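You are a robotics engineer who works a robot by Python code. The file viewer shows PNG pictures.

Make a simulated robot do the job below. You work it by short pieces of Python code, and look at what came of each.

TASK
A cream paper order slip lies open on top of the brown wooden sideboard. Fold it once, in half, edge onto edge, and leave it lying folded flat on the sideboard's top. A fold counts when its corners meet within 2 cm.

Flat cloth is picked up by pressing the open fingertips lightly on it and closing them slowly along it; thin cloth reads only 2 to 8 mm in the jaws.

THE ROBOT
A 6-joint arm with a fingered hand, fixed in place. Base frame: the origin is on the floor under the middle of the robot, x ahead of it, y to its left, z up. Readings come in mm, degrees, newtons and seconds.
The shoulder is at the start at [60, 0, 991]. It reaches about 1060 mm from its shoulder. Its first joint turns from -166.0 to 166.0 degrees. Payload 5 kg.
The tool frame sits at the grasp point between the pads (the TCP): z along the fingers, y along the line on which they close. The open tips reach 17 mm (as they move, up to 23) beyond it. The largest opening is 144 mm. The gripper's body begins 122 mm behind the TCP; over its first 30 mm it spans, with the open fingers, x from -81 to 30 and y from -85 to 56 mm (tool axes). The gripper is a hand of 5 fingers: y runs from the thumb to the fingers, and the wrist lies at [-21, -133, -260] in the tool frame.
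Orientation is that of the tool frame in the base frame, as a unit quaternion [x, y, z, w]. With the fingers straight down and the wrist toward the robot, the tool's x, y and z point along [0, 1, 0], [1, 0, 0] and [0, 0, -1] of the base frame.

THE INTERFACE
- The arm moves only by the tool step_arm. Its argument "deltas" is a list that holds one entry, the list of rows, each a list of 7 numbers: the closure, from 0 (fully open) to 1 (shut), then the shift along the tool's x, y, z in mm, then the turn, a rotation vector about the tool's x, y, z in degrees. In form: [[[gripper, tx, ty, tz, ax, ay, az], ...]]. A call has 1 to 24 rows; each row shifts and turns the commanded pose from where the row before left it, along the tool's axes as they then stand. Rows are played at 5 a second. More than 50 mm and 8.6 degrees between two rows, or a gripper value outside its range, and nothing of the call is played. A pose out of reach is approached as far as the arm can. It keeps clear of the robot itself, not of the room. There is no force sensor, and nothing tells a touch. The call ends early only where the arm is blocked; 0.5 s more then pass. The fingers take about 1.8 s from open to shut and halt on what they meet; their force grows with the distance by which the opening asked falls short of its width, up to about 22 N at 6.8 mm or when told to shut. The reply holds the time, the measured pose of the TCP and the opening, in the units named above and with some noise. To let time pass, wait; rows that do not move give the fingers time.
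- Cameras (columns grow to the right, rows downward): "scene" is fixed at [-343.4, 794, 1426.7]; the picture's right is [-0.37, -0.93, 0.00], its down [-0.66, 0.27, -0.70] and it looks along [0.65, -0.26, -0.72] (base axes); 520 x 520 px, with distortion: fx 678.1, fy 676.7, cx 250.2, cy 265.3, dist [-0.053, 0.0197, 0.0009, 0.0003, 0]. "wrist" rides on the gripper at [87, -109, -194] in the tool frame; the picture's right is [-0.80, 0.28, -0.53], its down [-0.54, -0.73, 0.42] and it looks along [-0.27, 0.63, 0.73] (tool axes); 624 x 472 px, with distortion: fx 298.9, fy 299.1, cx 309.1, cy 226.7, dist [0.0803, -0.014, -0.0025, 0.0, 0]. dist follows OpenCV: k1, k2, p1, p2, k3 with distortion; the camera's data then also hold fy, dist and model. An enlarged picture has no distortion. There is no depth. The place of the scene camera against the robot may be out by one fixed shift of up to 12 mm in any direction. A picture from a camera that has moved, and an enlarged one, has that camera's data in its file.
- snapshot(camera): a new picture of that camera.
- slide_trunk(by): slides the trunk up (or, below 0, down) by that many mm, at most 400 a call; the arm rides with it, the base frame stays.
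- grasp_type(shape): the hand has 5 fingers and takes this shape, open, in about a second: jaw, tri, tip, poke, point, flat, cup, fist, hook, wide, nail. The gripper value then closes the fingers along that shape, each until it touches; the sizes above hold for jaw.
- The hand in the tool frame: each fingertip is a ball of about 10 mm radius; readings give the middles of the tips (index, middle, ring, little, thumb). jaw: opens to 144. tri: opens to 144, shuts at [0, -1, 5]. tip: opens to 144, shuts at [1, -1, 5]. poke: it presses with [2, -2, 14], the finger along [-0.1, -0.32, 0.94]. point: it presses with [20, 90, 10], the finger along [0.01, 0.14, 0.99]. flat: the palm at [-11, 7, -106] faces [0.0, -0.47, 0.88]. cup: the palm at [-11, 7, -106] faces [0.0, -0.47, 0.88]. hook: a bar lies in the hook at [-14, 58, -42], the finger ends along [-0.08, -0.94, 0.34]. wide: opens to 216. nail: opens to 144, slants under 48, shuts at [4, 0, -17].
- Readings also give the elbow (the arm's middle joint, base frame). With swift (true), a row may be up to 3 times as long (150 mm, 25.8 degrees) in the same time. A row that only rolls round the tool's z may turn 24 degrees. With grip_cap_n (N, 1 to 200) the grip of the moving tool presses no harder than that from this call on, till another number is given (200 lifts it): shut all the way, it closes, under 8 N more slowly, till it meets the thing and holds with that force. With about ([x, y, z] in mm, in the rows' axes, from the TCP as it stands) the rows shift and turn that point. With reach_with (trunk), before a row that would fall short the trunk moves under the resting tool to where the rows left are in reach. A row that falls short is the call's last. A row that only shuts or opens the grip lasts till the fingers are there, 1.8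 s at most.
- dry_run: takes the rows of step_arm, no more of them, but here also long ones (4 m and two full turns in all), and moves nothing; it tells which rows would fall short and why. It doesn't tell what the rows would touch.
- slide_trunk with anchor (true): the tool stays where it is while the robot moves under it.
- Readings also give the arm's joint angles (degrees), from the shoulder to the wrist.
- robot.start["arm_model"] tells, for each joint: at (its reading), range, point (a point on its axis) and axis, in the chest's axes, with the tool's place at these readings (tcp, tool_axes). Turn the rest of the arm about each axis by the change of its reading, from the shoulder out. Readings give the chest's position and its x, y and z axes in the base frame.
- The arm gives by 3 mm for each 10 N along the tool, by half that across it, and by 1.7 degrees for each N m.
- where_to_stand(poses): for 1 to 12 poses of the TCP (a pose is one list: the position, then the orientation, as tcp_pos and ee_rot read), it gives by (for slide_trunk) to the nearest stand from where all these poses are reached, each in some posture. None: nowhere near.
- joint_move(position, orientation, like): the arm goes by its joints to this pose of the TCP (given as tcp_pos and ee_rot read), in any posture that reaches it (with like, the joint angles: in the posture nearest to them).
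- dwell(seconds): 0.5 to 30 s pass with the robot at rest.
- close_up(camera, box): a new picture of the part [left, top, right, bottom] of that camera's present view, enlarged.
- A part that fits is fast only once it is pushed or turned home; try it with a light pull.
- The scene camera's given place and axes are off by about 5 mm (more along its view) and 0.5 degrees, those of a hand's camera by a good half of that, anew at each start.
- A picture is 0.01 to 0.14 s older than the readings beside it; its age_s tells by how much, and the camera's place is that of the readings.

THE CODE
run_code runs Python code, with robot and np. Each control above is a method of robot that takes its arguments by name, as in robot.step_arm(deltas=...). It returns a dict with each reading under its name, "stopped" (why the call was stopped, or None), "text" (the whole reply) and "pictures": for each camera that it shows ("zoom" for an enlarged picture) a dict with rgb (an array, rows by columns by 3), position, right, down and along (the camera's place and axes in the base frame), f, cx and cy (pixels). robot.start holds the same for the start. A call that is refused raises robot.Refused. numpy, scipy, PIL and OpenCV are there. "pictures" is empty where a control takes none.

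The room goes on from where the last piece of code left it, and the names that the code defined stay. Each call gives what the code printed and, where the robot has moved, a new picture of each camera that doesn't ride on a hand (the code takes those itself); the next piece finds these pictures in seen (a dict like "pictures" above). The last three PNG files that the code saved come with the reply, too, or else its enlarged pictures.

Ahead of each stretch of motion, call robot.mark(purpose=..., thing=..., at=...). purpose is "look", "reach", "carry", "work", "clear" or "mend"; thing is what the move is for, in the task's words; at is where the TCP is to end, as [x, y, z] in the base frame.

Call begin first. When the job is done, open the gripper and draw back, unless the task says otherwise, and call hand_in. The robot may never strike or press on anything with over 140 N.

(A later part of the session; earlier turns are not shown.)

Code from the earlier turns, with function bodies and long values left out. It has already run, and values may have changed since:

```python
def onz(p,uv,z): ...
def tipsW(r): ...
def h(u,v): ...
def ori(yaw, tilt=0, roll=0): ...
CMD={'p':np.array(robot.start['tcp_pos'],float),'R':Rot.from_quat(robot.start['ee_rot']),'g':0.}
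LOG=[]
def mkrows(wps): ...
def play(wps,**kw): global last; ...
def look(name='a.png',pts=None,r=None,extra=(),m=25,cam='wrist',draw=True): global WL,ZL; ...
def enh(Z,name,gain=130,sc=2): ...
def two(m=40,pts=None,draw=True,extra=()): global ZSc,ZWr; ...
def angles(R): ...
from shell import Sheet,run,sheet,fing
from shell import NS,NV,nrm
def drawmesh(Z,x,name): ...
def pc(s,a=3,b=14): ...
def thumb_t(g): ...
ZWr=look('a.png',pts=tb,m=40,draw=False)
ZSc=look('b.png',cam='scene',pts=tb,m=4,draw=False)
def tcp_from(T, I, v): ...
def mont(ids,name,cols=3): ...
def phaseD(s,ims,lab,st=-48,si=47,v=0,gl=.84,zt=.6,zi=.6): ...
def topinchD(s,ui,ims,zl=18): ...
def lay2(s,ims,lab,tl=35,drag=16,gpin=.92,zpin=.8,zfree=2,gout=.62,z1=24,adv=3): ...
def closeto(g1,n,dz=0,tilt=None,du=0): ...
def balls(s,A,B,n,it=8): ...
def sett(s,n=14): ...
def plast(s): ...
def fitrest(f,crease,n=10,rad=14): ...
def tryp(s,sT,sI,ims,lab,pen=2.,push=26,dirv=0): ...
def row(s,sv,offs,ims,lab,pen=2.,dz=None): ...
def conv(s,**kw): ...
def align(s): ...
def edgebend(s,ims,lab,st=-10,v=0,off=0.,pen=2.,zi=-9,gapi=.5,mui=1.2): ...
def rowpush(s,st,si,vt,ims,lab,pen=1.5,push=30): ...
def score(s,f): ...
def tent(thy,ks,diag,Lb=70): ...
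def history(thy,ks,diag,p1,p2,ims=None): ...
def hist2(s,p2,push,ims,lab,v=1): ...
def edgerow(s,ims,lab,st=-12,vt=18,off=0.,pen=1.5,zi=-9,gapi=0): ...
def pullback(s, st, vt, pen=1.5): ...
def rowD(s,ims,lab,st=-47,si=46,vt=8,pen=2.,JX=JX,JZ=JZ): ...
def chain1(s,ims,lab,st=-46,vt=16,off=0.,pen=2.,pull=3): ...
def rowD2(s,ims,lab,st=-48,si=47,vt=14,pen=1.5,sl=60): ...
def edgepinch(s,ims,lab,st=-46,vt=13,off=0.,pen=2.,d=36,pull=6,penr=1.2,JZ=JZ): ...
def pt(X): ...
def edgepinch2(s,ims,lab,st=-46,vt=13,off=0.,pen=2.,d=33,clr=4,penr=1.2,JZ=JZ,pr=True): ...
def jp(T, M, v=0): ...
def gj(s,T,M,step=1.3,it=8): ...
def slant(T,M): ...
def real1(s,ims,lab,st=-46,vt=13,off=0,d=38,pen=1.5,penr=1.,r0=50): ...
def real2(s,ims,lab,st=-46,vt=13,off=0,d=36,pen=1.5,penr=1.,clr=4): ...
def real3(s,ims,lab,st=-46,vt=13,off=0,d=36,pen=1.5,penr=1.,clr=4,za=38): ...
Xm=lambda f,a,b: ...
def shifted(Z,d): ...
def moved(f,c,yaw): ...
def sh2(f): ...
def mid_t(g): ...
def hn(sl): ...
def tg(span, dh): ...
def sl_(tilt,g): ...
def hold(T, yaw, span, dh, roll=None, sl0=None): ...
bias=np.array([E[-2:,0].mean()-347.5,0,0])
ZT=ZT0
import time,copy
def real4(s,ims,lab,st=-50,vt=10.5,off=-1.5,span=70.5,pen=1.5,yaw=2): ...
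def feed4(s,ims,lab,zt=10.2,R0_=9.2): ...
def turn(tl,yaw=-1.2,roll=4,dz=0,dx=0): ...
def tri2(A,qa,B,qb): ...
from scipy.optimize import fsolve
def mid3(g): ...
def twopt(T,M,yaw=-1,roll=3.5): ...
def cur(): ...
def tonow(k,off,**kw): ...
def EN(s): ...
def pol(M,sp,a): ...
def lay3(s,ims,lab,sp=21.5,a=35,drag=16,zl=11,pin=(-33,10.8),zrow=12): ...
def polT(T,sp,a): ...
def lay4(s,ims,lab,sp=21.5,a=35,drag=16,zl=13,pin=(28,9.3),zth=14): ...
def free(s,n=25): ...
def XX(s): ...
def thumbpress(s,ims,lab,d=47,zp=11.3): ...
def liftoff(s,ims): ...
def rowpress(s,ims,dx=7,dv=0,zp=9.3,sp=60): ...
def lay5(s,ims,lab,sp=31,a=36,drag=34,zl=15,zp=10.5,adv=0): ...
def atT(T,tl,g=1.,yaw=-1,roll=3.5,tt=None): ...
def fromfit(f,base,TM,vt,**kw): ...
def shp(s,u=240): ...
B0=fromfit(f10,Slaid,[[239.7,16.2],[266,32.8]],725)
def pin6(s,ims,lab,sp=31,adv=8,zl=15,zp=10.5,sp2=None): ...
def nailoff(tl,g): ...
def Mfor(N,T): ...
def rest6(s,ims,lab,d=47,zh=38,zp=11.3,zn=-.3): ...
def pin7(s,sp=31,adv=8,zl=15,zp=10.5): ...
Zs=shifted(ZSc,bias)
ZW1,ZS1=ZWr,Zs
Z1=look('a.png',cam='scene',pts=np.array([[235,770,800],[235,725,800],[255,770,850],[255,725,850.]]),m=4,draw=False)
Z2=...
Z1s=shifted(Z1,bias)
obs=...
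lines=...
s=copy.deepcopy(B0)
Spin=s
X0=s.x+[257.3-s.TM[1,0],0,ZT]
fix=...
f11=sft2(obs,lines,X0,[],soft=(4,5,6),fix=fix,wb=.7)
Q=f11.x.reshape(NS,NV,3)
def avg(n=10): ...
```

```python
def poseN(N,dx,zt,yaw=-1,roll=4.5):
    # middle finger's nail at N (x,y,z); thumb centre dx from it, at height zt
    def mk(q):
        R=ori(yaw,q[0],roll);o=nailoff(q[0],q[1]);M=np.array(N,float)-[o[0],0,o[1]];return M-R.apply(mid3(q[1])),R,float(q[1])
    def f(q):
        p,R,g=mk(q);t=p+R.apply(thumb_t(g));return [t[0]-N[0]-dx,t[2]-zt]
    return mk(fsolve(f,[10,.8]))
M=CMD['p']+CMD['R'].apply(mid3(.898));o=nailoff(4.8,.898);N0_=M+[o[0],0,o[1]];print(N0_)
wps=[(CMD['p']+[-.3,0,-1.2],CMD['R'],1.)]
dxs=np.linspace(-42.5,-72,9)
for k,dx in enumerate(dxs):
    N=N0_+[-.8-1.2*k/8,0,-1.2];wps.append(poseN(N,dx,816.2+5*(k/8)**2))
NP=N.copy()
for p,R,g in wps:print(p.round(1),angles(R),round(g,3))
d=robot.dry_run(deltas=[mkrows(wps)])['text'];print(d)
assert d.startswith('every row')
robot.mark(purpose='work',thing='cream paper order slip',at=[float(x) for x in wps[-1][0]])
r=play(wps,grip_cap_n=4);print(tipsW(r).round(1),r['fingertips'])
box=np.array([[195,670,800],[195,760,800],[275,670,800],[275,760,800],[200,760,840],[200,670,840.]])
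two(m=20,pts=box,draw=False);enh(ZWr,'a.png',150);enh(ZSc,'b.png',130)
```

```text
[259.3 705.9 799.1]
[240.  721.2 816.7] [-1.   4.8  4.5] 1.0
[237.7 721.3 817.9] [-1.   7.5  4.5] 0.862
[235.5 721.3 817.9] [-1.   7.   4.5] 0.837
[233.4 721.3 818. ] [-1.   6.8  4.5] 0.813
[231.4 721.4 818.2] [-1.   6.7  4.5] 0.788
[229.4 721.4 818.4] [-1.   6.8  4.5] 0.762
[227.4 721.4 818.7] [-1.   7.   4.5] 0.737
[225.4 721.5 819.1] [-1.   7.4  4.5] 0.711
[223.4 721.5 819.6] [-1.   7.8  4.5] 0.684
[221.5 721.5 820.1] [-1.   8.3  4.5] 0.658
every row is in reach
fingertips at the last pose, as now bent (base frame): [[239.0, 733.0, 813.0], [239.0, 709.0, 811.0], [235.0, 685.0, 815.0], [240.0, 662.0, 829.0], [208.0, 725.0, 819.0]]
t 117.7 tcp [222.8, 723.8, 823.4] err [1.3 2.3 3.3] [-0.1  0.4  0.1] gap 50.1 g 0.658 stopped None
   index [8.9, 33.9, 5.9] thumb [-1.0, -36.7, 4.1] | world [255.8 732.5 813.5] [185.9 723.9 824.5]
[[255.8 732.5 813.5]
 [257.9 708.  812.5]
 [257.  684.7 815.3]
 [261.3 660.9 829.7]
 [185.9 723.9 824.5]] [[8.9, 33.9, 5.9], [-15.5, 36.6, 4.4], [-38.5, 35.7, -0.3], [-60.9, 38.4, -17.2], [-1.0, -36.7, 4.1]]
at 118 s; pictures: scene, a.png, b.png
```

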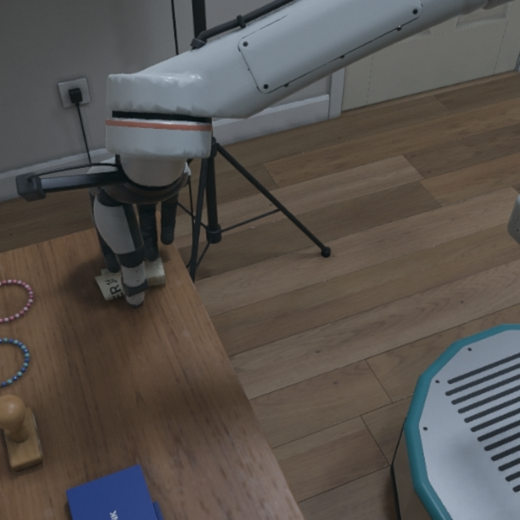

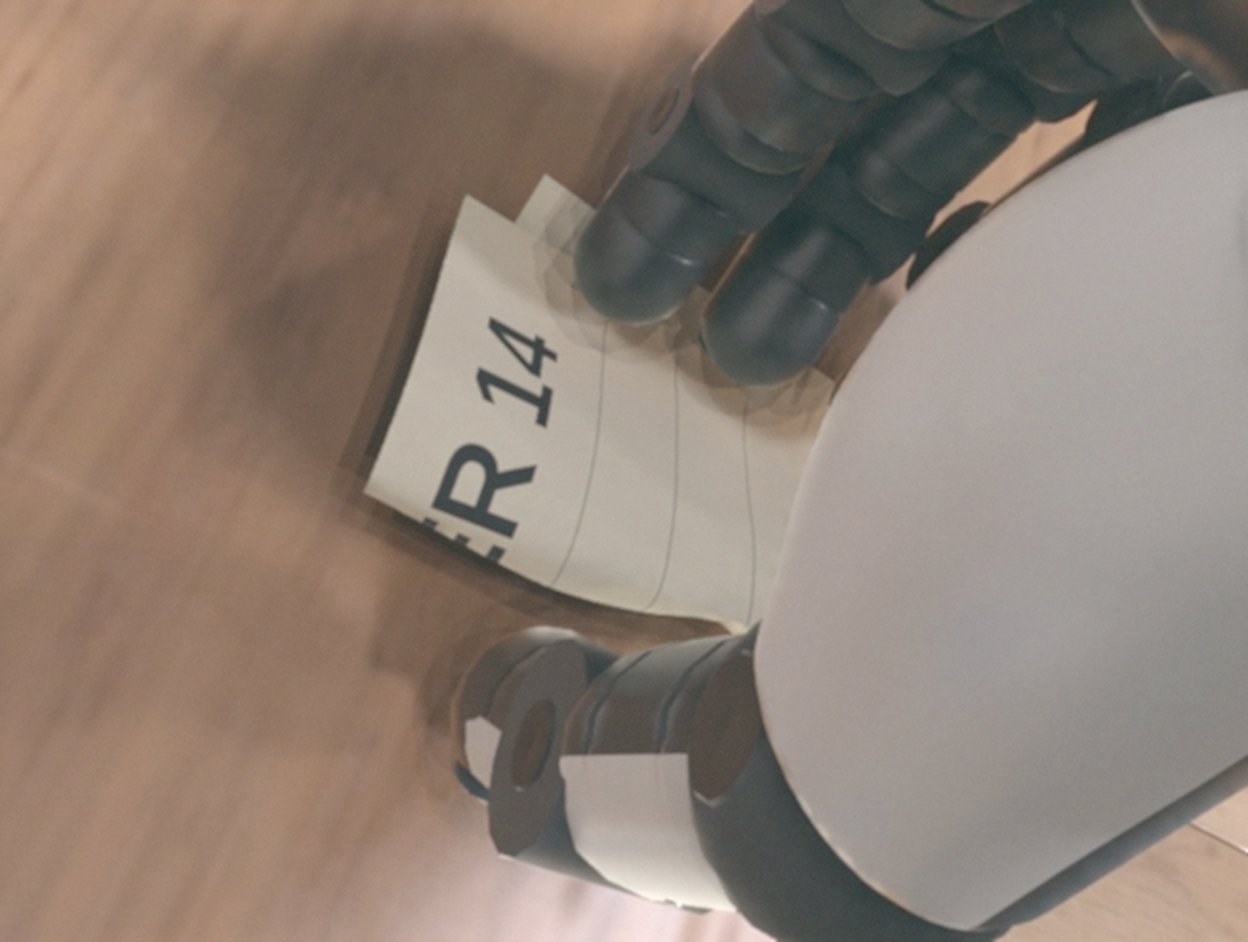

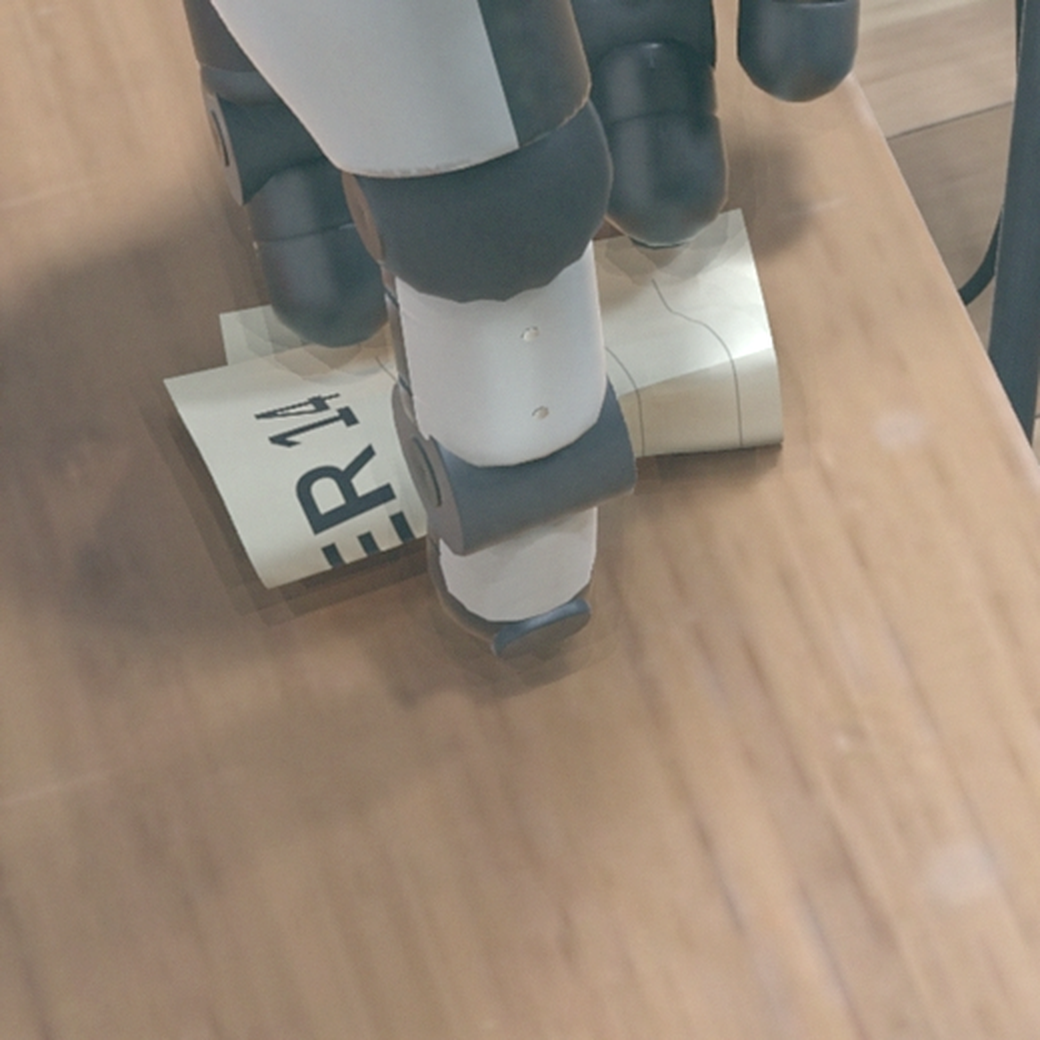

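```python
Zs=shifted(ZSc,bias)
print('+s far',tri2(ZWr,(466,195),Zs,(164,381)),'-s far',tri2(ZWr,(546,175),Zs,(220,314)),'fold far',tri2(ZWr,(364,491),Zs,(268,588)),'R tl',tri2(ZWr,(432,507),Zs,(312,535)),'+s near',[onz(Zs,h(740,209),z).round(1) for z in(802,806)])
obs=[(ZWr,(466,195),(63.5,38.1)),(Zs,(164,381),(63.5,38.1)),(ZWr,(546,175),(-63.5,38.1)),(Zs,(220,314),(-63.5,38.1)),(Zs,(740,209),(63.5,-38.1)),(ZWr,(432,507),(8.2,28)),(Zs,(312,535),(8.2,28)),(ZWr,(513,539),(8.2,16.3)),(Zs,(396,500),(8.2,16.3)),(ZWr,(424,518),(5.3,28)),(Zs,(320,548),(5.3,28)),(Zs,(376,356),(56,9.1)),(Zs,(654,280),(56,-32)),(ZWr,(746,403),(56,-18.3)),(Zs,(783,445),(-15.9,-38.1)),(Zs,(741,449),(-15.9,-32)),(Zs,(643,454),(-15.9,-18.3))]
lines=[(ZWr,q,38.1) for q in[(440,265),(410,370),(378,455),(365,490),(517,219)]]+[(Zs,q,38.1) for q in[(195,435),(232,510),(255,565),(268,587),(227,362)]]+[(ZWr,q,9.1) for q in[(602,380),(596,460),(580,530),(554,582)]]+[(ZWr,q,-4.6) for q in[(677,400),(677,480),(668,560),(650,606)]]+[(ZWr,q,-18.3) for q in[(744,440),(751,520),(754,580),(750,625)]]+[(Zs,q,-32) for q in[(670,309),(700,322),(725,345),(737,385),(741,430)]]+[(Zs,q,-18.3) for q in[(610,352),(634,385),(642,430)]]+[(Zs,q,-38.1) for q in[(752,260),(768,315),(779,380)]]
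s=copy.deepcopy(Spin);P=s.P;N=s.TM[1]+nailoff(P[3],P[4]);N[1]=-.3
for dx,z in((-55,16),(-72,21)):T=(N[0]+dx,z);gj(s,T,Mfor(N,T))
Sfall=s;X0=s.x+[257.5-s.TM[1,0],0,ZT]
fix=[((a,v),[0,0,1],800.8,.5) for a in(-60,) for v in(20,0,-30)]+[((62,v),[0,0,1],802.5,.5) for v in(10,-10,-30)]+[((-16,-30),[0,0,1],801,.3)]
FLOORS=100;UE=1000
f12=sft2(obs,lines,X0,[],soft=(5,6,8),fix=fix,wb=.7)
Q=f12.x.reshape(NS,NV,3);print(Q[:,[0,5,7,10]][:,:,[0,2]].transpose(1,2,0).round(0).reshape(8,-1)-np.array([257,800]*4)[:,None]);print(Q[[0,8,16]][:,[0,10],1].round())
pc(f12,1,16)
drawmesh(ZWr,f12.x,'a.png');drawmesh(Zs,f12.x,'b.png')
```

```text
+s far (array([258.8, 757.9, 802. ]), np.float64(1.3)) -s far (array([269.5, 747.4, 801. ]), np.float64(1.3)) fold far (array([207.4, 754.1, 810.6]), np.float64(1.4)) R tl (array([207.3, 746.5, 818.4]), np.float64(0.8)) +s near [array([260.5, 671.8, 802. ]), array([256.6, 672.5, 806. ])]
rms 0.87
[[  0.  -8. -16. -24. -31. -38. -44. -48. -52. -46. -38. -31. -25. -21. -15.  -7.  -2.]
 [  1.   1.   2.   2.   4.   8.   3.   9.  16.  20.  21.  17.  11.   5.  -1.   0.   6.]
 [  6.  -2. -10. -18. -25. -32. -39. -46. -54. -48. -40. -32. -26. -20. -13.  -5.   3.]
 [  1.   1.   1.   3.   7.  11.   8.  12.  14.  19.  20.  17.  12.   7.   3.   1.   2.]
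 [  8.   0.  -8. -15. -22. -29. -37. -45. -53. -48. -40. -33. -26. -20. -13.  -5.   3.]
 [  1.   1.   1.   4.   7.  11.  11.  13.  12.  18.  19.  17.  13.   8.   4.   2.   2.]
 [ 11.   3.  -5. -12. -20. -28. -36. -44. -51. -48. -41. -34. -27. -20. -13.  -6.   2.]
 [  3.   1.   2.   3.   5.   6.   6.   6.   8.  15.  19.  16.  12.   8.   4.   2.   1.]]
[[672. 748.]
 [679. 755.]
 [677. 757.]]
[[  1.   3.   9.  10. -68.  85.   5.  90.  26.  26.  18.   3.  -7. -46. -53.]
 [  3.   5.   9.  11. -57.  73.  -4. 113.  34.  21.  16.   3.  -7. -22. -22.]
 [  4.   8.   8.   5. -41.  49.  -7. 123.  41.  23.  13.   3.  -6. -15. -15.]
 [  6.   9.   7.   1. -12.   5.   0. 130.  49.  24.  12.   3.  -6. -13. -10.]
 [ 12.   7.   2.  -2.  -6.  -6.  19. 103.  40.  33.   3.   1.  -3. -11.  -8.]]
at 118 s; pictures: a.png, b.png
```

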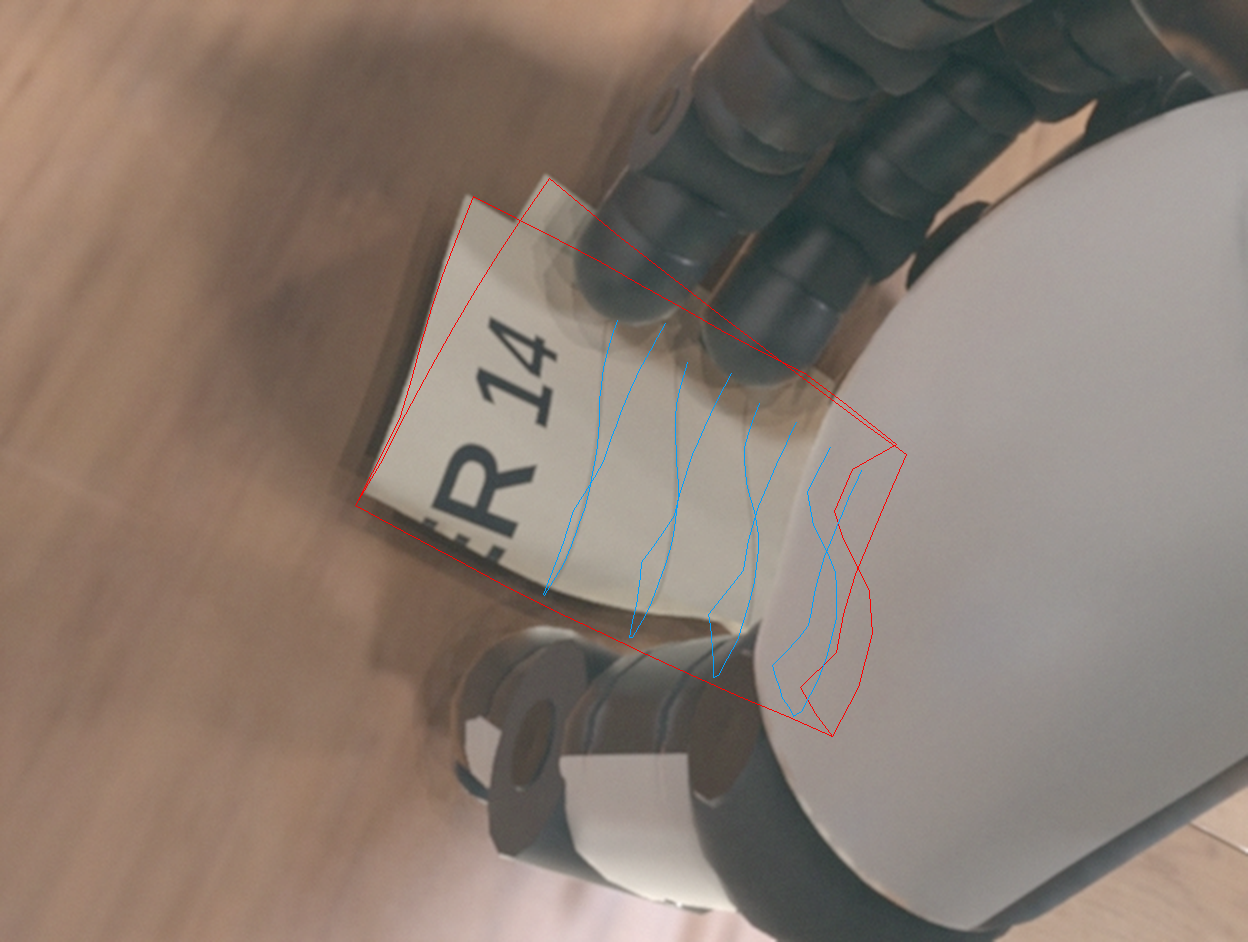

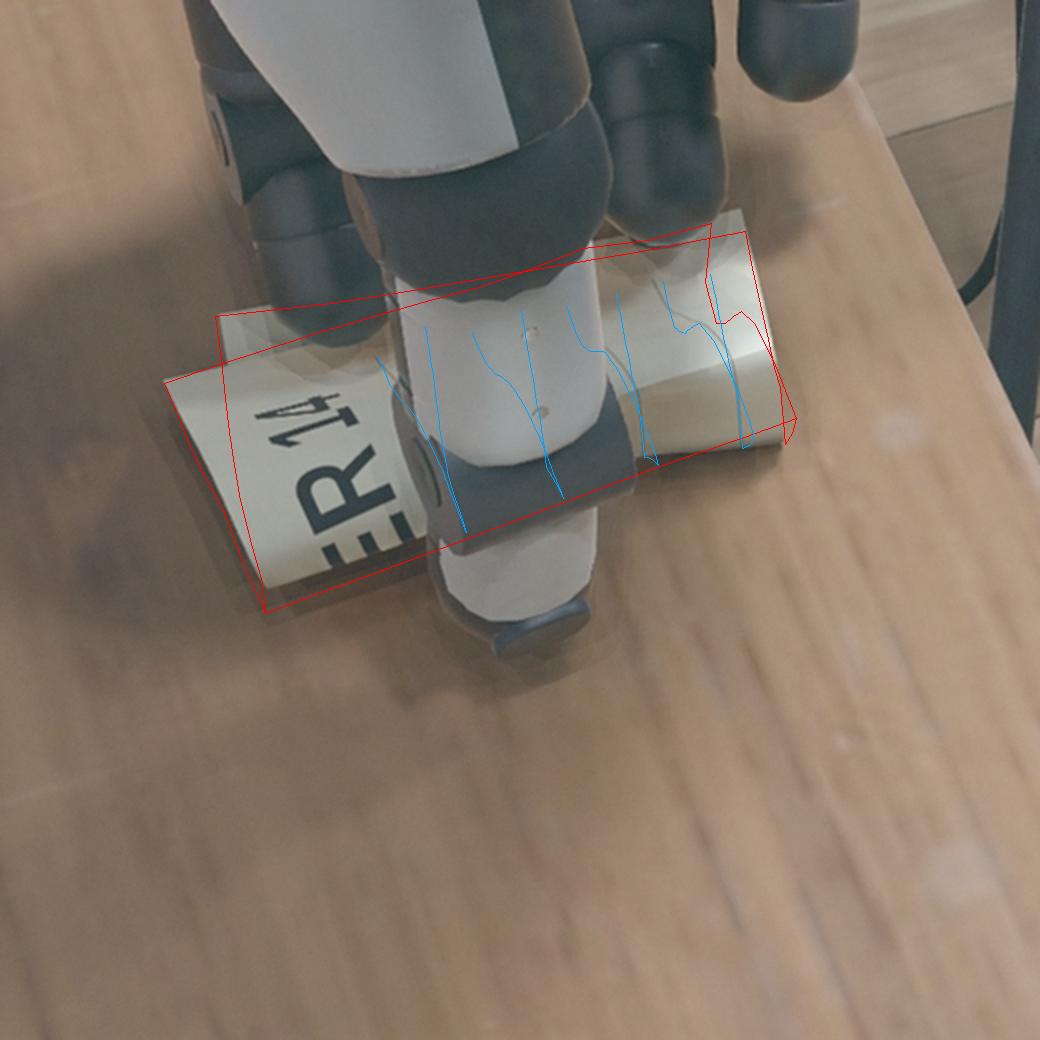

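```python
obs[4]=(Zs,(740,209),(-63.5,-38.1))
lines2=[l for l in lines if not(l[2]==-38.1)]+[(Zs,(779,380),-38.1),(Zs,(752,260),-38.1)]
f12=sft2(obs,lines2,X0,[],soft=(5,6),fix=fix,wb=.7)
Q=f12.x.reshape(NS,NV,3);print(Q[:,[0,5,7,10]][:,:,[0,2]].transpose(1,2,0).round(0).reshape(8,-1)-np.array([257,800]*4)[:,None]);print(Q[[0,8,16]][:,[0,10],1].round())
pc(f12,1,16)
drawmesh(ZWr,f12.x,'a.png');drawmesh(Zs,f12.x,'b.png')
Z1=look('c.png',cam='scene',pts=np.array([[205,665,800],[265,665,800],[205,705,825],[265,705,805.]]),m=3,draw=False);enh(Z1,'c.png',170)
```

```text
rms 0.45
[[  2.  -6. -14. -22. -29. -37. -43. -47. -49. -46. -38. -31. -25. -20. -14.  -6.   2.]
 [  4.   2.   1.   2.   3.   6.   2.   8.  16.  23.  25.  21.  16.  10.   5.   3.   3.]
 [  7.  -1.  -8. -16. -24. -30. -38. -45. -51. -49. -41. -33. -27. -21. -14.  -7.   1.]
 [  1.   0.   0.   1.   4.   8.   5.   8.  13.  21.  23.  20.  16.  10.   6.   3.   2.]
 [  9.   2.  -6. -14. -22. -28. -36. -44. -51. -49. -42. -34. -27. -21. -14.  -7.   1.]
 [  1.   0.   0.   1.   3.   7.   7.   8.  12.  20.  22.  20.  16.  11.   7.   4.   2.]
 [ 13.   5.  -3. -11. -19. -27. -35. -43. -50. -50. -43. -35. -28. -20. -14.  -7.   1.]
 [  1.   0.   0.   0.   1.   5.   5.   5.   9.  17.  21.  19.  16.  13.   8.   5.   3.]]
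[[672. 747.]
 [679. 755.]
 [682. 758.]]
[[  6.   5.  10.   8. -59.  82.  13.  37.  56.  31.  13.   4.  -6. -21. -10.]
 [  3.   6.  10.  12. -56.  54.  27.  46.  59.  25.  17.   4.  -5. -16. -11.]
 [  3.   7.  11.  12. -44.  34.  18.  58.  58.  29.  15.   5.  -4. -13.  -6.]
 [  4.   7.  11.  10. -16.   9.   5.  71.  59.  32.  17.   4.  -5. -12.  -4.]
 [ 10.   5.   6.   7. -27.  -2.  32.  64.  62.  34.   8.   4.  20.  -9.  -4.]]
at 118 s; pictures: a.png, b.png, c.png
```

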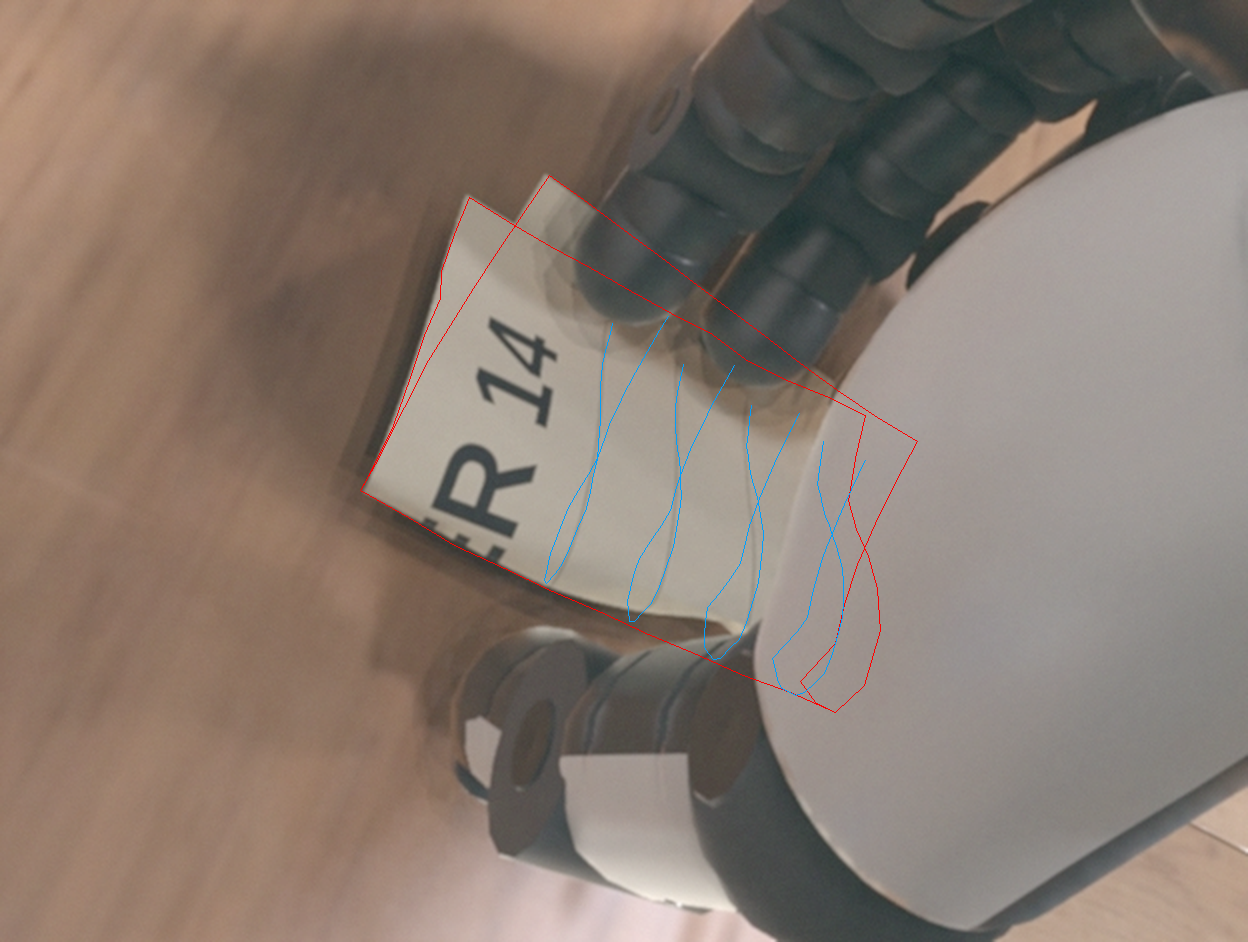

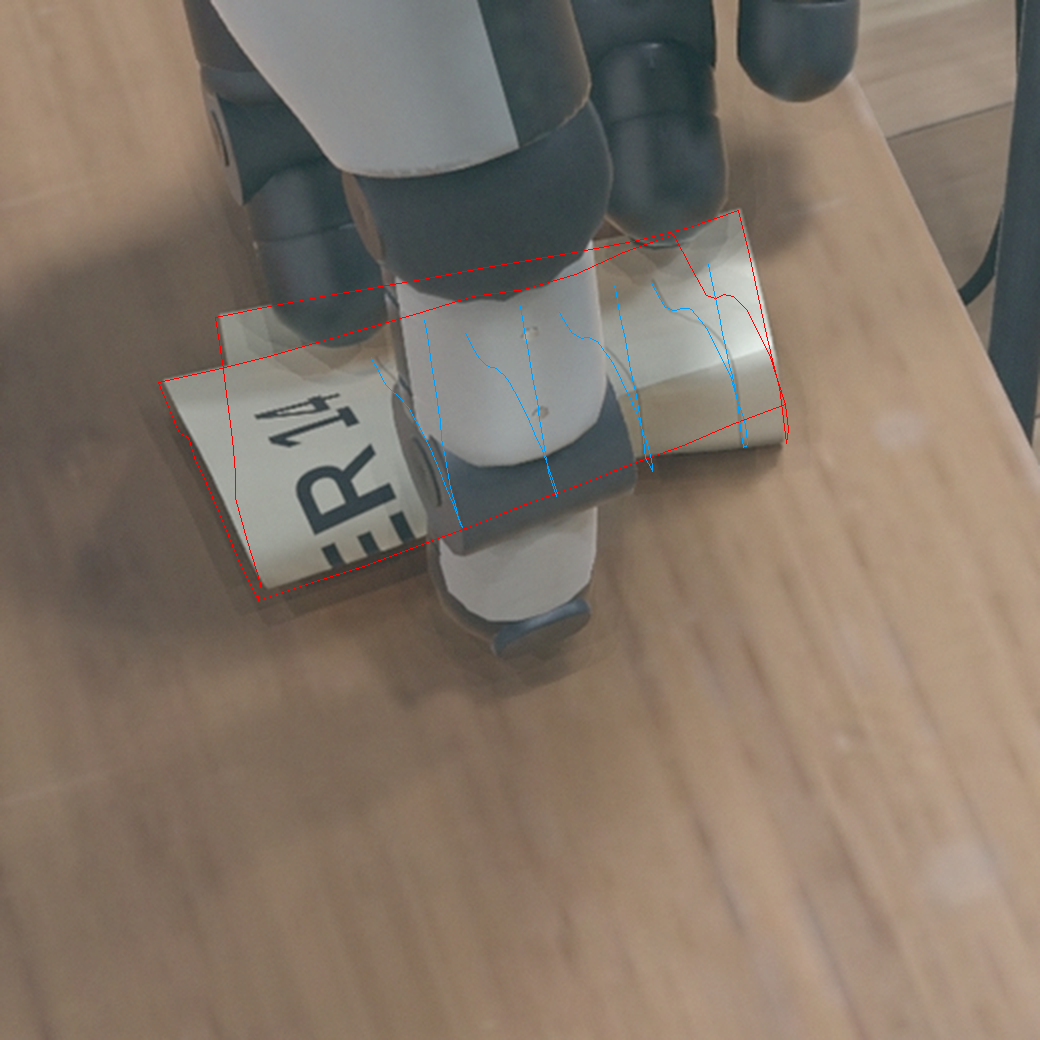

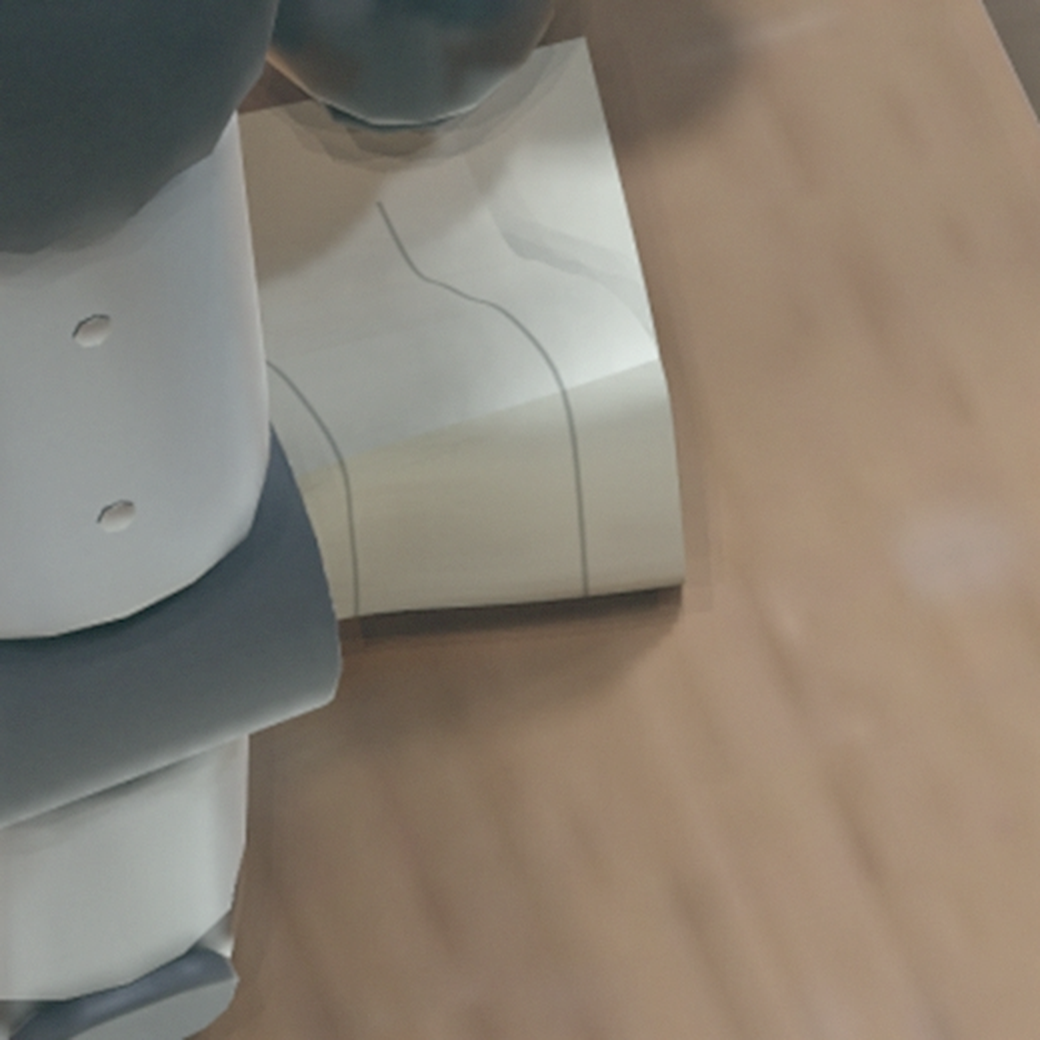

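```python
def poseG(N,g,zt,yaw=-1,roll=4.5):
    def mk(tl):
        R=ori(yaw,tl,roll);o=nailoff(tl,g);M=np.array(N,float)-[o[0],0,o[1]];return M-R.apply(mid3(g)),R,float(g)
    def f(q):
        p,R,_=mk(q[0]);return [(p+R.apply(thumb_t(g)))[2]-zt]
    return mk(fsolve(f,[15])[0])
g0=CMD['g'];NP1=NP+[0,0,.6]
seq=[(g0,824,0),(g0,828.5,0),(g0,832.5,-.2),(g0+.024,834.8,-.5),(g0+.048,835.5,-.8),(g0+.072,835.5,-1)]
wps=[poseG(NP1+[dx,0,0],g,z) for g,z,dx in seq]
for p,R,g in wps:print(p.round(1),angles(R),round(g,3),(p+R.apply(thumb_t(g))).round(1),(p+R.apply([8.5,82-72*g,5.2])).round(1))
d=robot.dry_run(deltas=[mkrows(wps)])['text'];print(d)
assert d.startswith('every row')
robot.mark(purpose='work',thing='cream paper order slip',at=[float(x) for x in poseG(NP1,.845,812)[0]])
r=play(wps,grip_cap_n=4);print(tipsW(r).round(1),r['fingertips'],82-72*CMD['g'])
two(m=20,pts=box,draw=False);enh(ZWr,'a.png',170);enh(ZSc,'b.png',170)
```

```text
[222.1 721.5 821.8] [-1.  10.1  4.5] 0.658 [186.  722.5 824. ] [255.6 729.8 811.3]
[223.7 721.5 824. ] [-1.  13.7  4.5] 0.658 [187.8 722.5 828.5] [256.4 729.8 811.4]
[225.  721.5 826. ] [-1.  17.   4.5] 0.658 [189.5 722.4 832.5] [257.  729.8 811.5]
[227.9 721.4 827. ] [-1.  20.   4.5] 0.682 [194.4 722.4 834.8] [257.5 729.8 811.5]
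[230.3 721.4 827.3] [-1.  21.9  4.5] 0.706 [198.6 722.3 835.5] [257.7 729.8 811.5]
[232.5 721.4 827.3] [-1.  23.3  4.5] 0.73 [202.5 722.2 835.5] [257.9 729.8 811.5]
every row is in reach
fingertips at the last pose, as now bent (base frame): [[263.0, 733.0, 809.0], [265.0, 709.0, 807.0], [263.0, 684.0, 810.0], [272.0, 661.0, 823.0], [199.0, 723.0, 838.0]]
t 119.5 tcp [234.1, 724.3, 828.0] err [1.6 2.9 0.7] [ 0.1  0.1 -0.1] gap 36.9 g 0.73 stopped None
   index [8.6, 28.1, 6.5] thumb [0.0, -27.5, 3.8] | world [257.7 733.  811.5] [207.4 725.  835.4]
[[257.7 733.  811.5]
 [258.3 708.7 811.3]
 [257.7 685.4 814.8]
 [266.  662.6 827.2]
 [207.4 725.  835.4]] [[8.6, 28.1, 6.5], [-15.6, 29.1, 4.4], [-38.6, 27.4, -0.6], [-60.0, 30.4, -17.2], [0.0, -27.5, 3.8]] 29.466394045471077
at 120 s; pictures: scene, a.png, b.png
```

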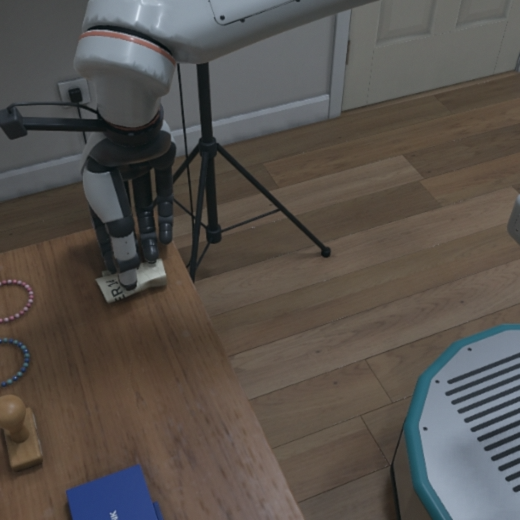

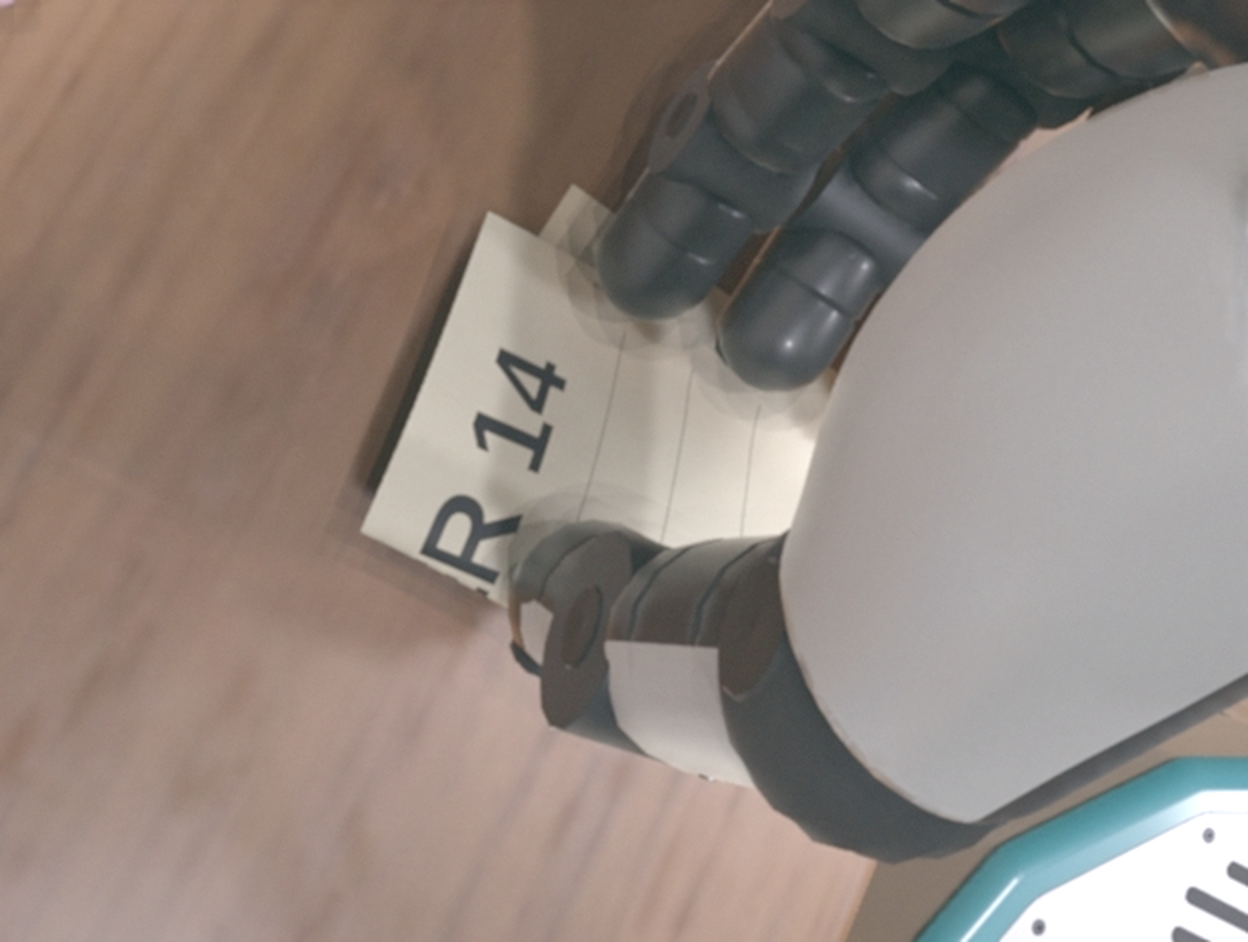

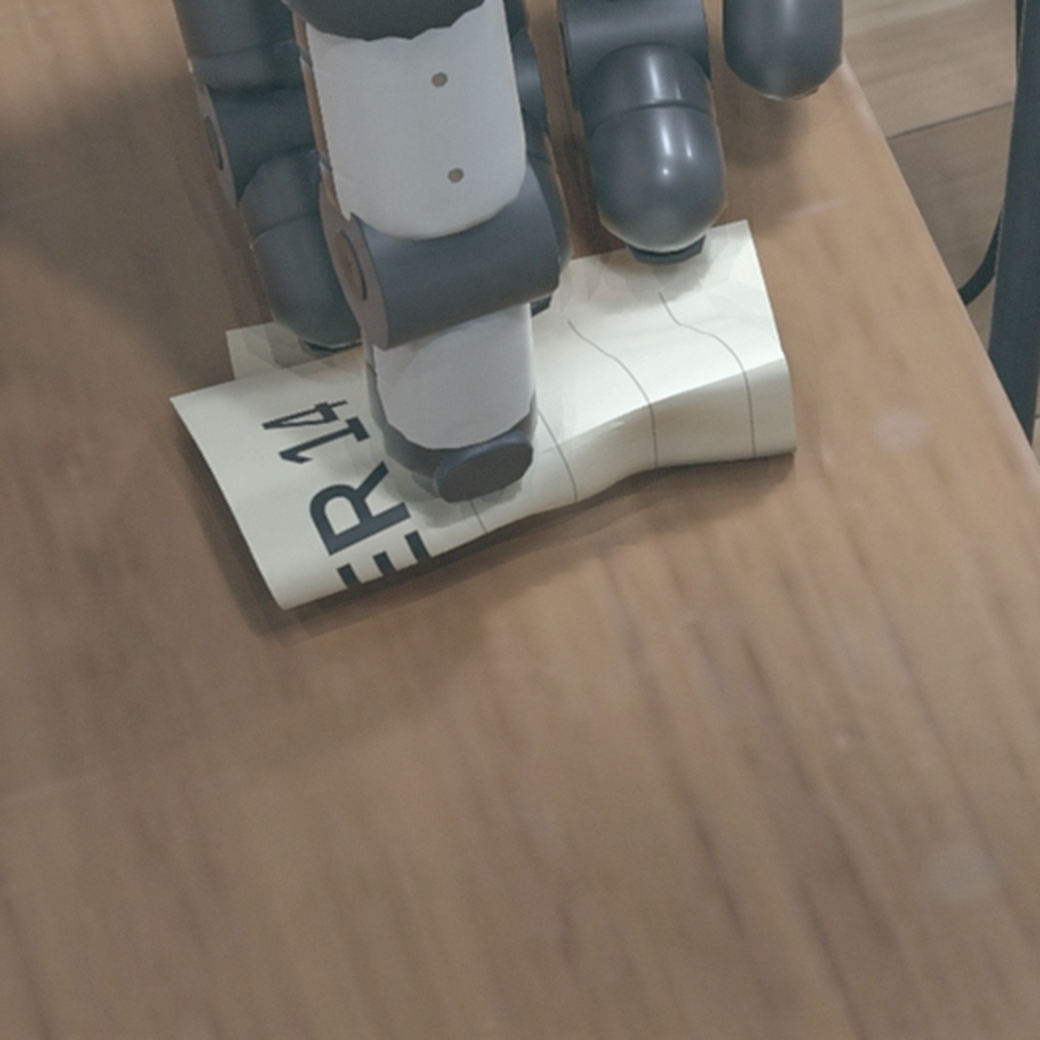

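```python
Zs=shifted(ZSc,bias)
print('+s far',tri2(ZWr,(488,211),Zs,(170,398)),'-s far',tri2(ZWr,(573,184),Zs,(227,331)),'fold far',tri2(ZWr,(361,531),Zs,(285,608)),'R tl',tri2(ZWr,(420,552),Zs,(330,556)))
obs=[(ZWr,(488,211),(63.5,38.1)),(Zs,(170,398),(63.5,38.1)),(ZWr,(573,184),(-63.5,38.1)),(Zs,(227,331),(-63.5,38.1)),(Zs,(747,220),(-63.5,-38.1)),(ZWr,(420,552),(8.2,28)),(Zs,(330,556),(8.2,28)),(ZWr,(494,584),(8.2,16.3)),(Zs,(411,517),(8.2,16.3)),(Zs,(336,569),(5.3,28)),(ZWr,(624,335),(56,9.1)),(ZWr,(691,371),(56,-4.6)),(Zs,(660,293),(56,-32)),(ZWr,(759,406),(56,-18.3)),(Zs,(569,320),(56,-18.3)),(Zs,(794,452),(-15.9,-38.1)),(Zs,(754,458),(-15.9,-32)),(Zs,(657,467),(-15.9,-18.3)),(Zs,(785,358),(7.9,-38.1)),(Zs,(747,372),(7.9,-32)),(Zs,(650,404),(7.9,-18.3))]
lines=[(ZWr,q,38.1) for q in[(455,295),(415,400),(378,490),(362,528),(540,234)]]+[(Zs,q,38.1) for q in[(205,455),(240,530),(270,585),(285,607),(235,378)]]+[(ZWr,q,9.1) for q in[(610,400),(595,460),(580,515)]]+[(ZWr,q,-4.6) for q in[(683,440),(665,535)]]+[(ZWr,q,-18.3) for q in[(752,450),(742,530)]]+[(Zs,q,-32) for q in[(676,321),(712,335),(737,357),(752,420)]]+[(Zs,q,-18.3) for q in[(585,342),(618,359),(640,385),(655,440)]]+[(Zs,q,-4.6) for q in[(541,412),(563,460),(577,499)]]+[(Zs,q,9.1) for q in[(473,505),(485,531)]]
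f13=sft2(obs,lines,f12.x+[-2,0,0],[],soft=(5,6),fix=fix,wb=.7)
Q=f13.x.reshape(NS,NV,3);print(Q[:,[0,5,6,10]][:,:,[0,2]].transpose(1,2,0).round(0).reshape(8,-1)-np.array([257,800]*4)[:,None]);print(Q[[0,8,16]][:,[0,10],1].round())
pc(f13,1,16)
B1=fromfit(f13,Sfall,[[207.4,36],[258.3,10.4]],725);shp(B1,257)
def press8(s,ims,lab,xs,zp=11.3,zn=-.3):
    P=s.P;N=s.TM[1]+nailoff(P[3],P[4]);N[1]=zn
    for x,z in zip(xs,(35.5,30,21,zp)):T=(x,z);gj(s,T,Mfor(N,T));print(s.P[3:].round(2),end='')
    ims.append(s.draw(lab));print(lab,'thumb',EN(s),'fold',(XX(s)[:,[0,5,7,10],0].min(0)).round());pc(s,5,12)
ims=[];L8={}
for xs in((211,210.5,209.5,208.5),(214,212,209,208),(214,214,213,212)):
    s=copy.deepcopy(B1);press8(s,ims,str(xs),xs);liftoff(s,ims);rowpress(s,ims);L8[xs]=s
sheet(ims,'a.png',4)
```

```text
+s far (array([256.1, 757.5, 801.3]), np.float64(0.7)) -s far (array([267.2, 746.9, 799.8]), np.float64(0.7)) fold far (array([203.5, 752.7, 810.2]), np.float64(1.1)) R tl (array([204.8, 744.8, 816.3]), np.float64(0.5))
rms 0.36
[[  2.  -6. -14. -22. -30. -38. -44. -47. -49. -46. -39. -34. -28. -22. -15.  -8.   0.]
 [  1.   2.   3.   3.   4.   5.   0.   8.  15.  23.  24.  18.  12.   7.   3.   1.   2.]
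 [  6.  -2.  -9. -17. -25. -33. -40. -47. -52. -50. -43. -35. -28. -21. -15.  -8.  -1.]
 [  0.   2.   3.   5.   6.   8.   4.   7.  13.  20.  22.  20.  16.  12.   7.   2.   2.]
 [  7.  -1.  -8. -16. -24. -32. -39. -46. -53. -51. -43. -36. -29. -22. -15.  -9.  -1.]
 [  1.   2.   3.   5.   6.   8.   4.   8.  12.  19.  21.  19.  16.  12.   7.   3.   2.]
 [ 10.   3.  -5. -13. -21. -29. -38. -46. -53. -52. -46. -38. -30. -23. -16.  -9.  -2.]
 [  0.   0.   0.   1.   1.   2.   4.   4.   7.  15.  19.  18.  16.  13.   9.   6.   2.]]
[[671. 747.]
 [678. 753.]
 [682. 758.]]
[[  1.  -0.   0.   1. -46.  92.   9.  29.  66.  55.  -5.  -4.  -7. -12. -20.]
 [  1.   0.  -0.  -0. -43.  71.  12.  41.  60.  40.   9.  -3.   3.  -7. -28.]
 [  1.  -0.   1.  -0. -33.  50.   8.  57.  60.  31.  12.   2.   5.  -5. -19.]
 [  1.   2.   1.   1.  -3.  20.  10.  71.  58.  25.  12.   5.   4.  -5.  -9.]
 [  2.   1.  -1.  -2.  13. -11.  28.  72.  52.  25.   9.   7.   8.  -5.  -2.]]
[[  1.  -7. -15. -23. -31. -38. -46. -50. -53. -50. -43. -35. -28. -21. -15.  -8.   0.]
 [  1.   1.   1.   2.   3.   4.   1.   7.  14.  22.  23.  21.  18.  13.   9.   5.   2.]
 [  6.  -2. -10. -18. -25. -33. -41. -48. -54. -52. -45. -37. -29. -22. -15.  -9.  -2.]
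 [  1.   0.   1.   2.   4.   5.   3.   6.  11.  19.  21.  20.  18.  14.  10.   6.   2.]
 [ 11.   3.  -5. -13. -21. -29. -36. -44. -52. -54. -47. -39. -31. -24. -17. -10.  -3.]
 [  3.   3.   2.   3.   3.   3.   4.   6.   8.  16.  18.  18.  17.  14.  10.   7.   3.]]
[24.2  0.8][19.1  0.8][10.   0.8][-0.4  0.8](211, 210.5, 209.5, 208.5) thumb [ 0.9  7.9 13.9] fold [199. 203. 204. 207.]
[[-33.  60. -10. 114.  30.   0.   0.]
 [-16.  56. -11. 113.  44.  -3.   0.]
 [ -7.  48.  -9. 105.  67. -12.   0.]
 [ -1.  39.   6.  91.  87. -11.   0.]
 [ -5.  38.  -0.  75. 105. -12. -14.]]
free [ 3.6  3.6 15.3] [-2.7 -0.6  1.6]
[[ -2. -33.  49. -10. 130.  30.   0.   0.]
 [  0. -16.  48. -11. 131.  44.  -3.   0.]
 [  0.  -7.  46.  -9. 132.  40. -12.   0.]
 [  0.  -1.  39.   6. 129.  39. -11.  -2.]
 [  0.  -5.  38.  -0. 130.  48. -20. -14.]]
free [ 1.8  1.5 11.1] [-1.3 -0.6  0.4]
[25.5  0.8][19.6  0.8][9.9 0.8][-0.4  0.8](214, 212, 209, 208) thumb [ 3.7  9.5 16.1] fold [201. 203. 201. 202.]
[[-33.  76. -10.  89.  58. -27.   0.]
 [-16.  74. -11.  77.  98. -25.   0.]
 [ -7.  66.  -9.  64. 116. -16.   0.]
 [ -4.  41.   2.  48. 111.   0.   0.]
 [-10.  38.  -0.  33. 125.   0.   0.]]
free [ 6.8 11.2 19.1] [ 6.2  8.6 11. ]
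[[ -2. -33.  76. -10.  39. 135. -27.   0.]
 [  0. -16.  74. -11.  46. 134. -25.  -1.]
 [  0.  -7.  63.  -9.  50. 133. -16.   0.]
 [  0.  -4.  41.   2.  48. 132.   0.   0.]
 [  0. -10.  38.  -0.  33. 133.   4.   0.]]
free [ 6.9 11.2 19. ] [ 6.3  8.6 10.9]
[25.5  0.8][20.4  0.8][10.7  0.8][-0.4  0.8](214, 214, 213, 212) thumb [ 0.7  7.9 14.1] fold [199. 202. 204. 207.]
[[-33.  67. -10. 124.  30.   0.   0.]
 [-16.  55. -11. 123.  37.  -7.   0.]
 [ -7.  47.  -9. 131.  57. -13.   0.]
 [ -1.  41.   6. 117.  75. -10. -21.]
 [ -5.  38.  -0. 100.  90.  -3. -40.]]
free [23.3 23.7 26.2] [-2.9 -0.5  1.7]
[[ -2. -33.  60. -10. 131.  30.   0.   0.]
 [  0. -16.  55. -11. 131.  37.  -7.   0.]
 [  0.  -7.  47.  -9. 132.  45. -13.   0.]
 [  0.  -1.  41.   6. 132.  40. -10. -21.]
 [  0.  -5.  38.  -0. 131.  47. -13. -40.]]
free [ 2.4  3.5 11.1] [-1.1  0.6  2.5]
at 120 s; pictures: a.png
```

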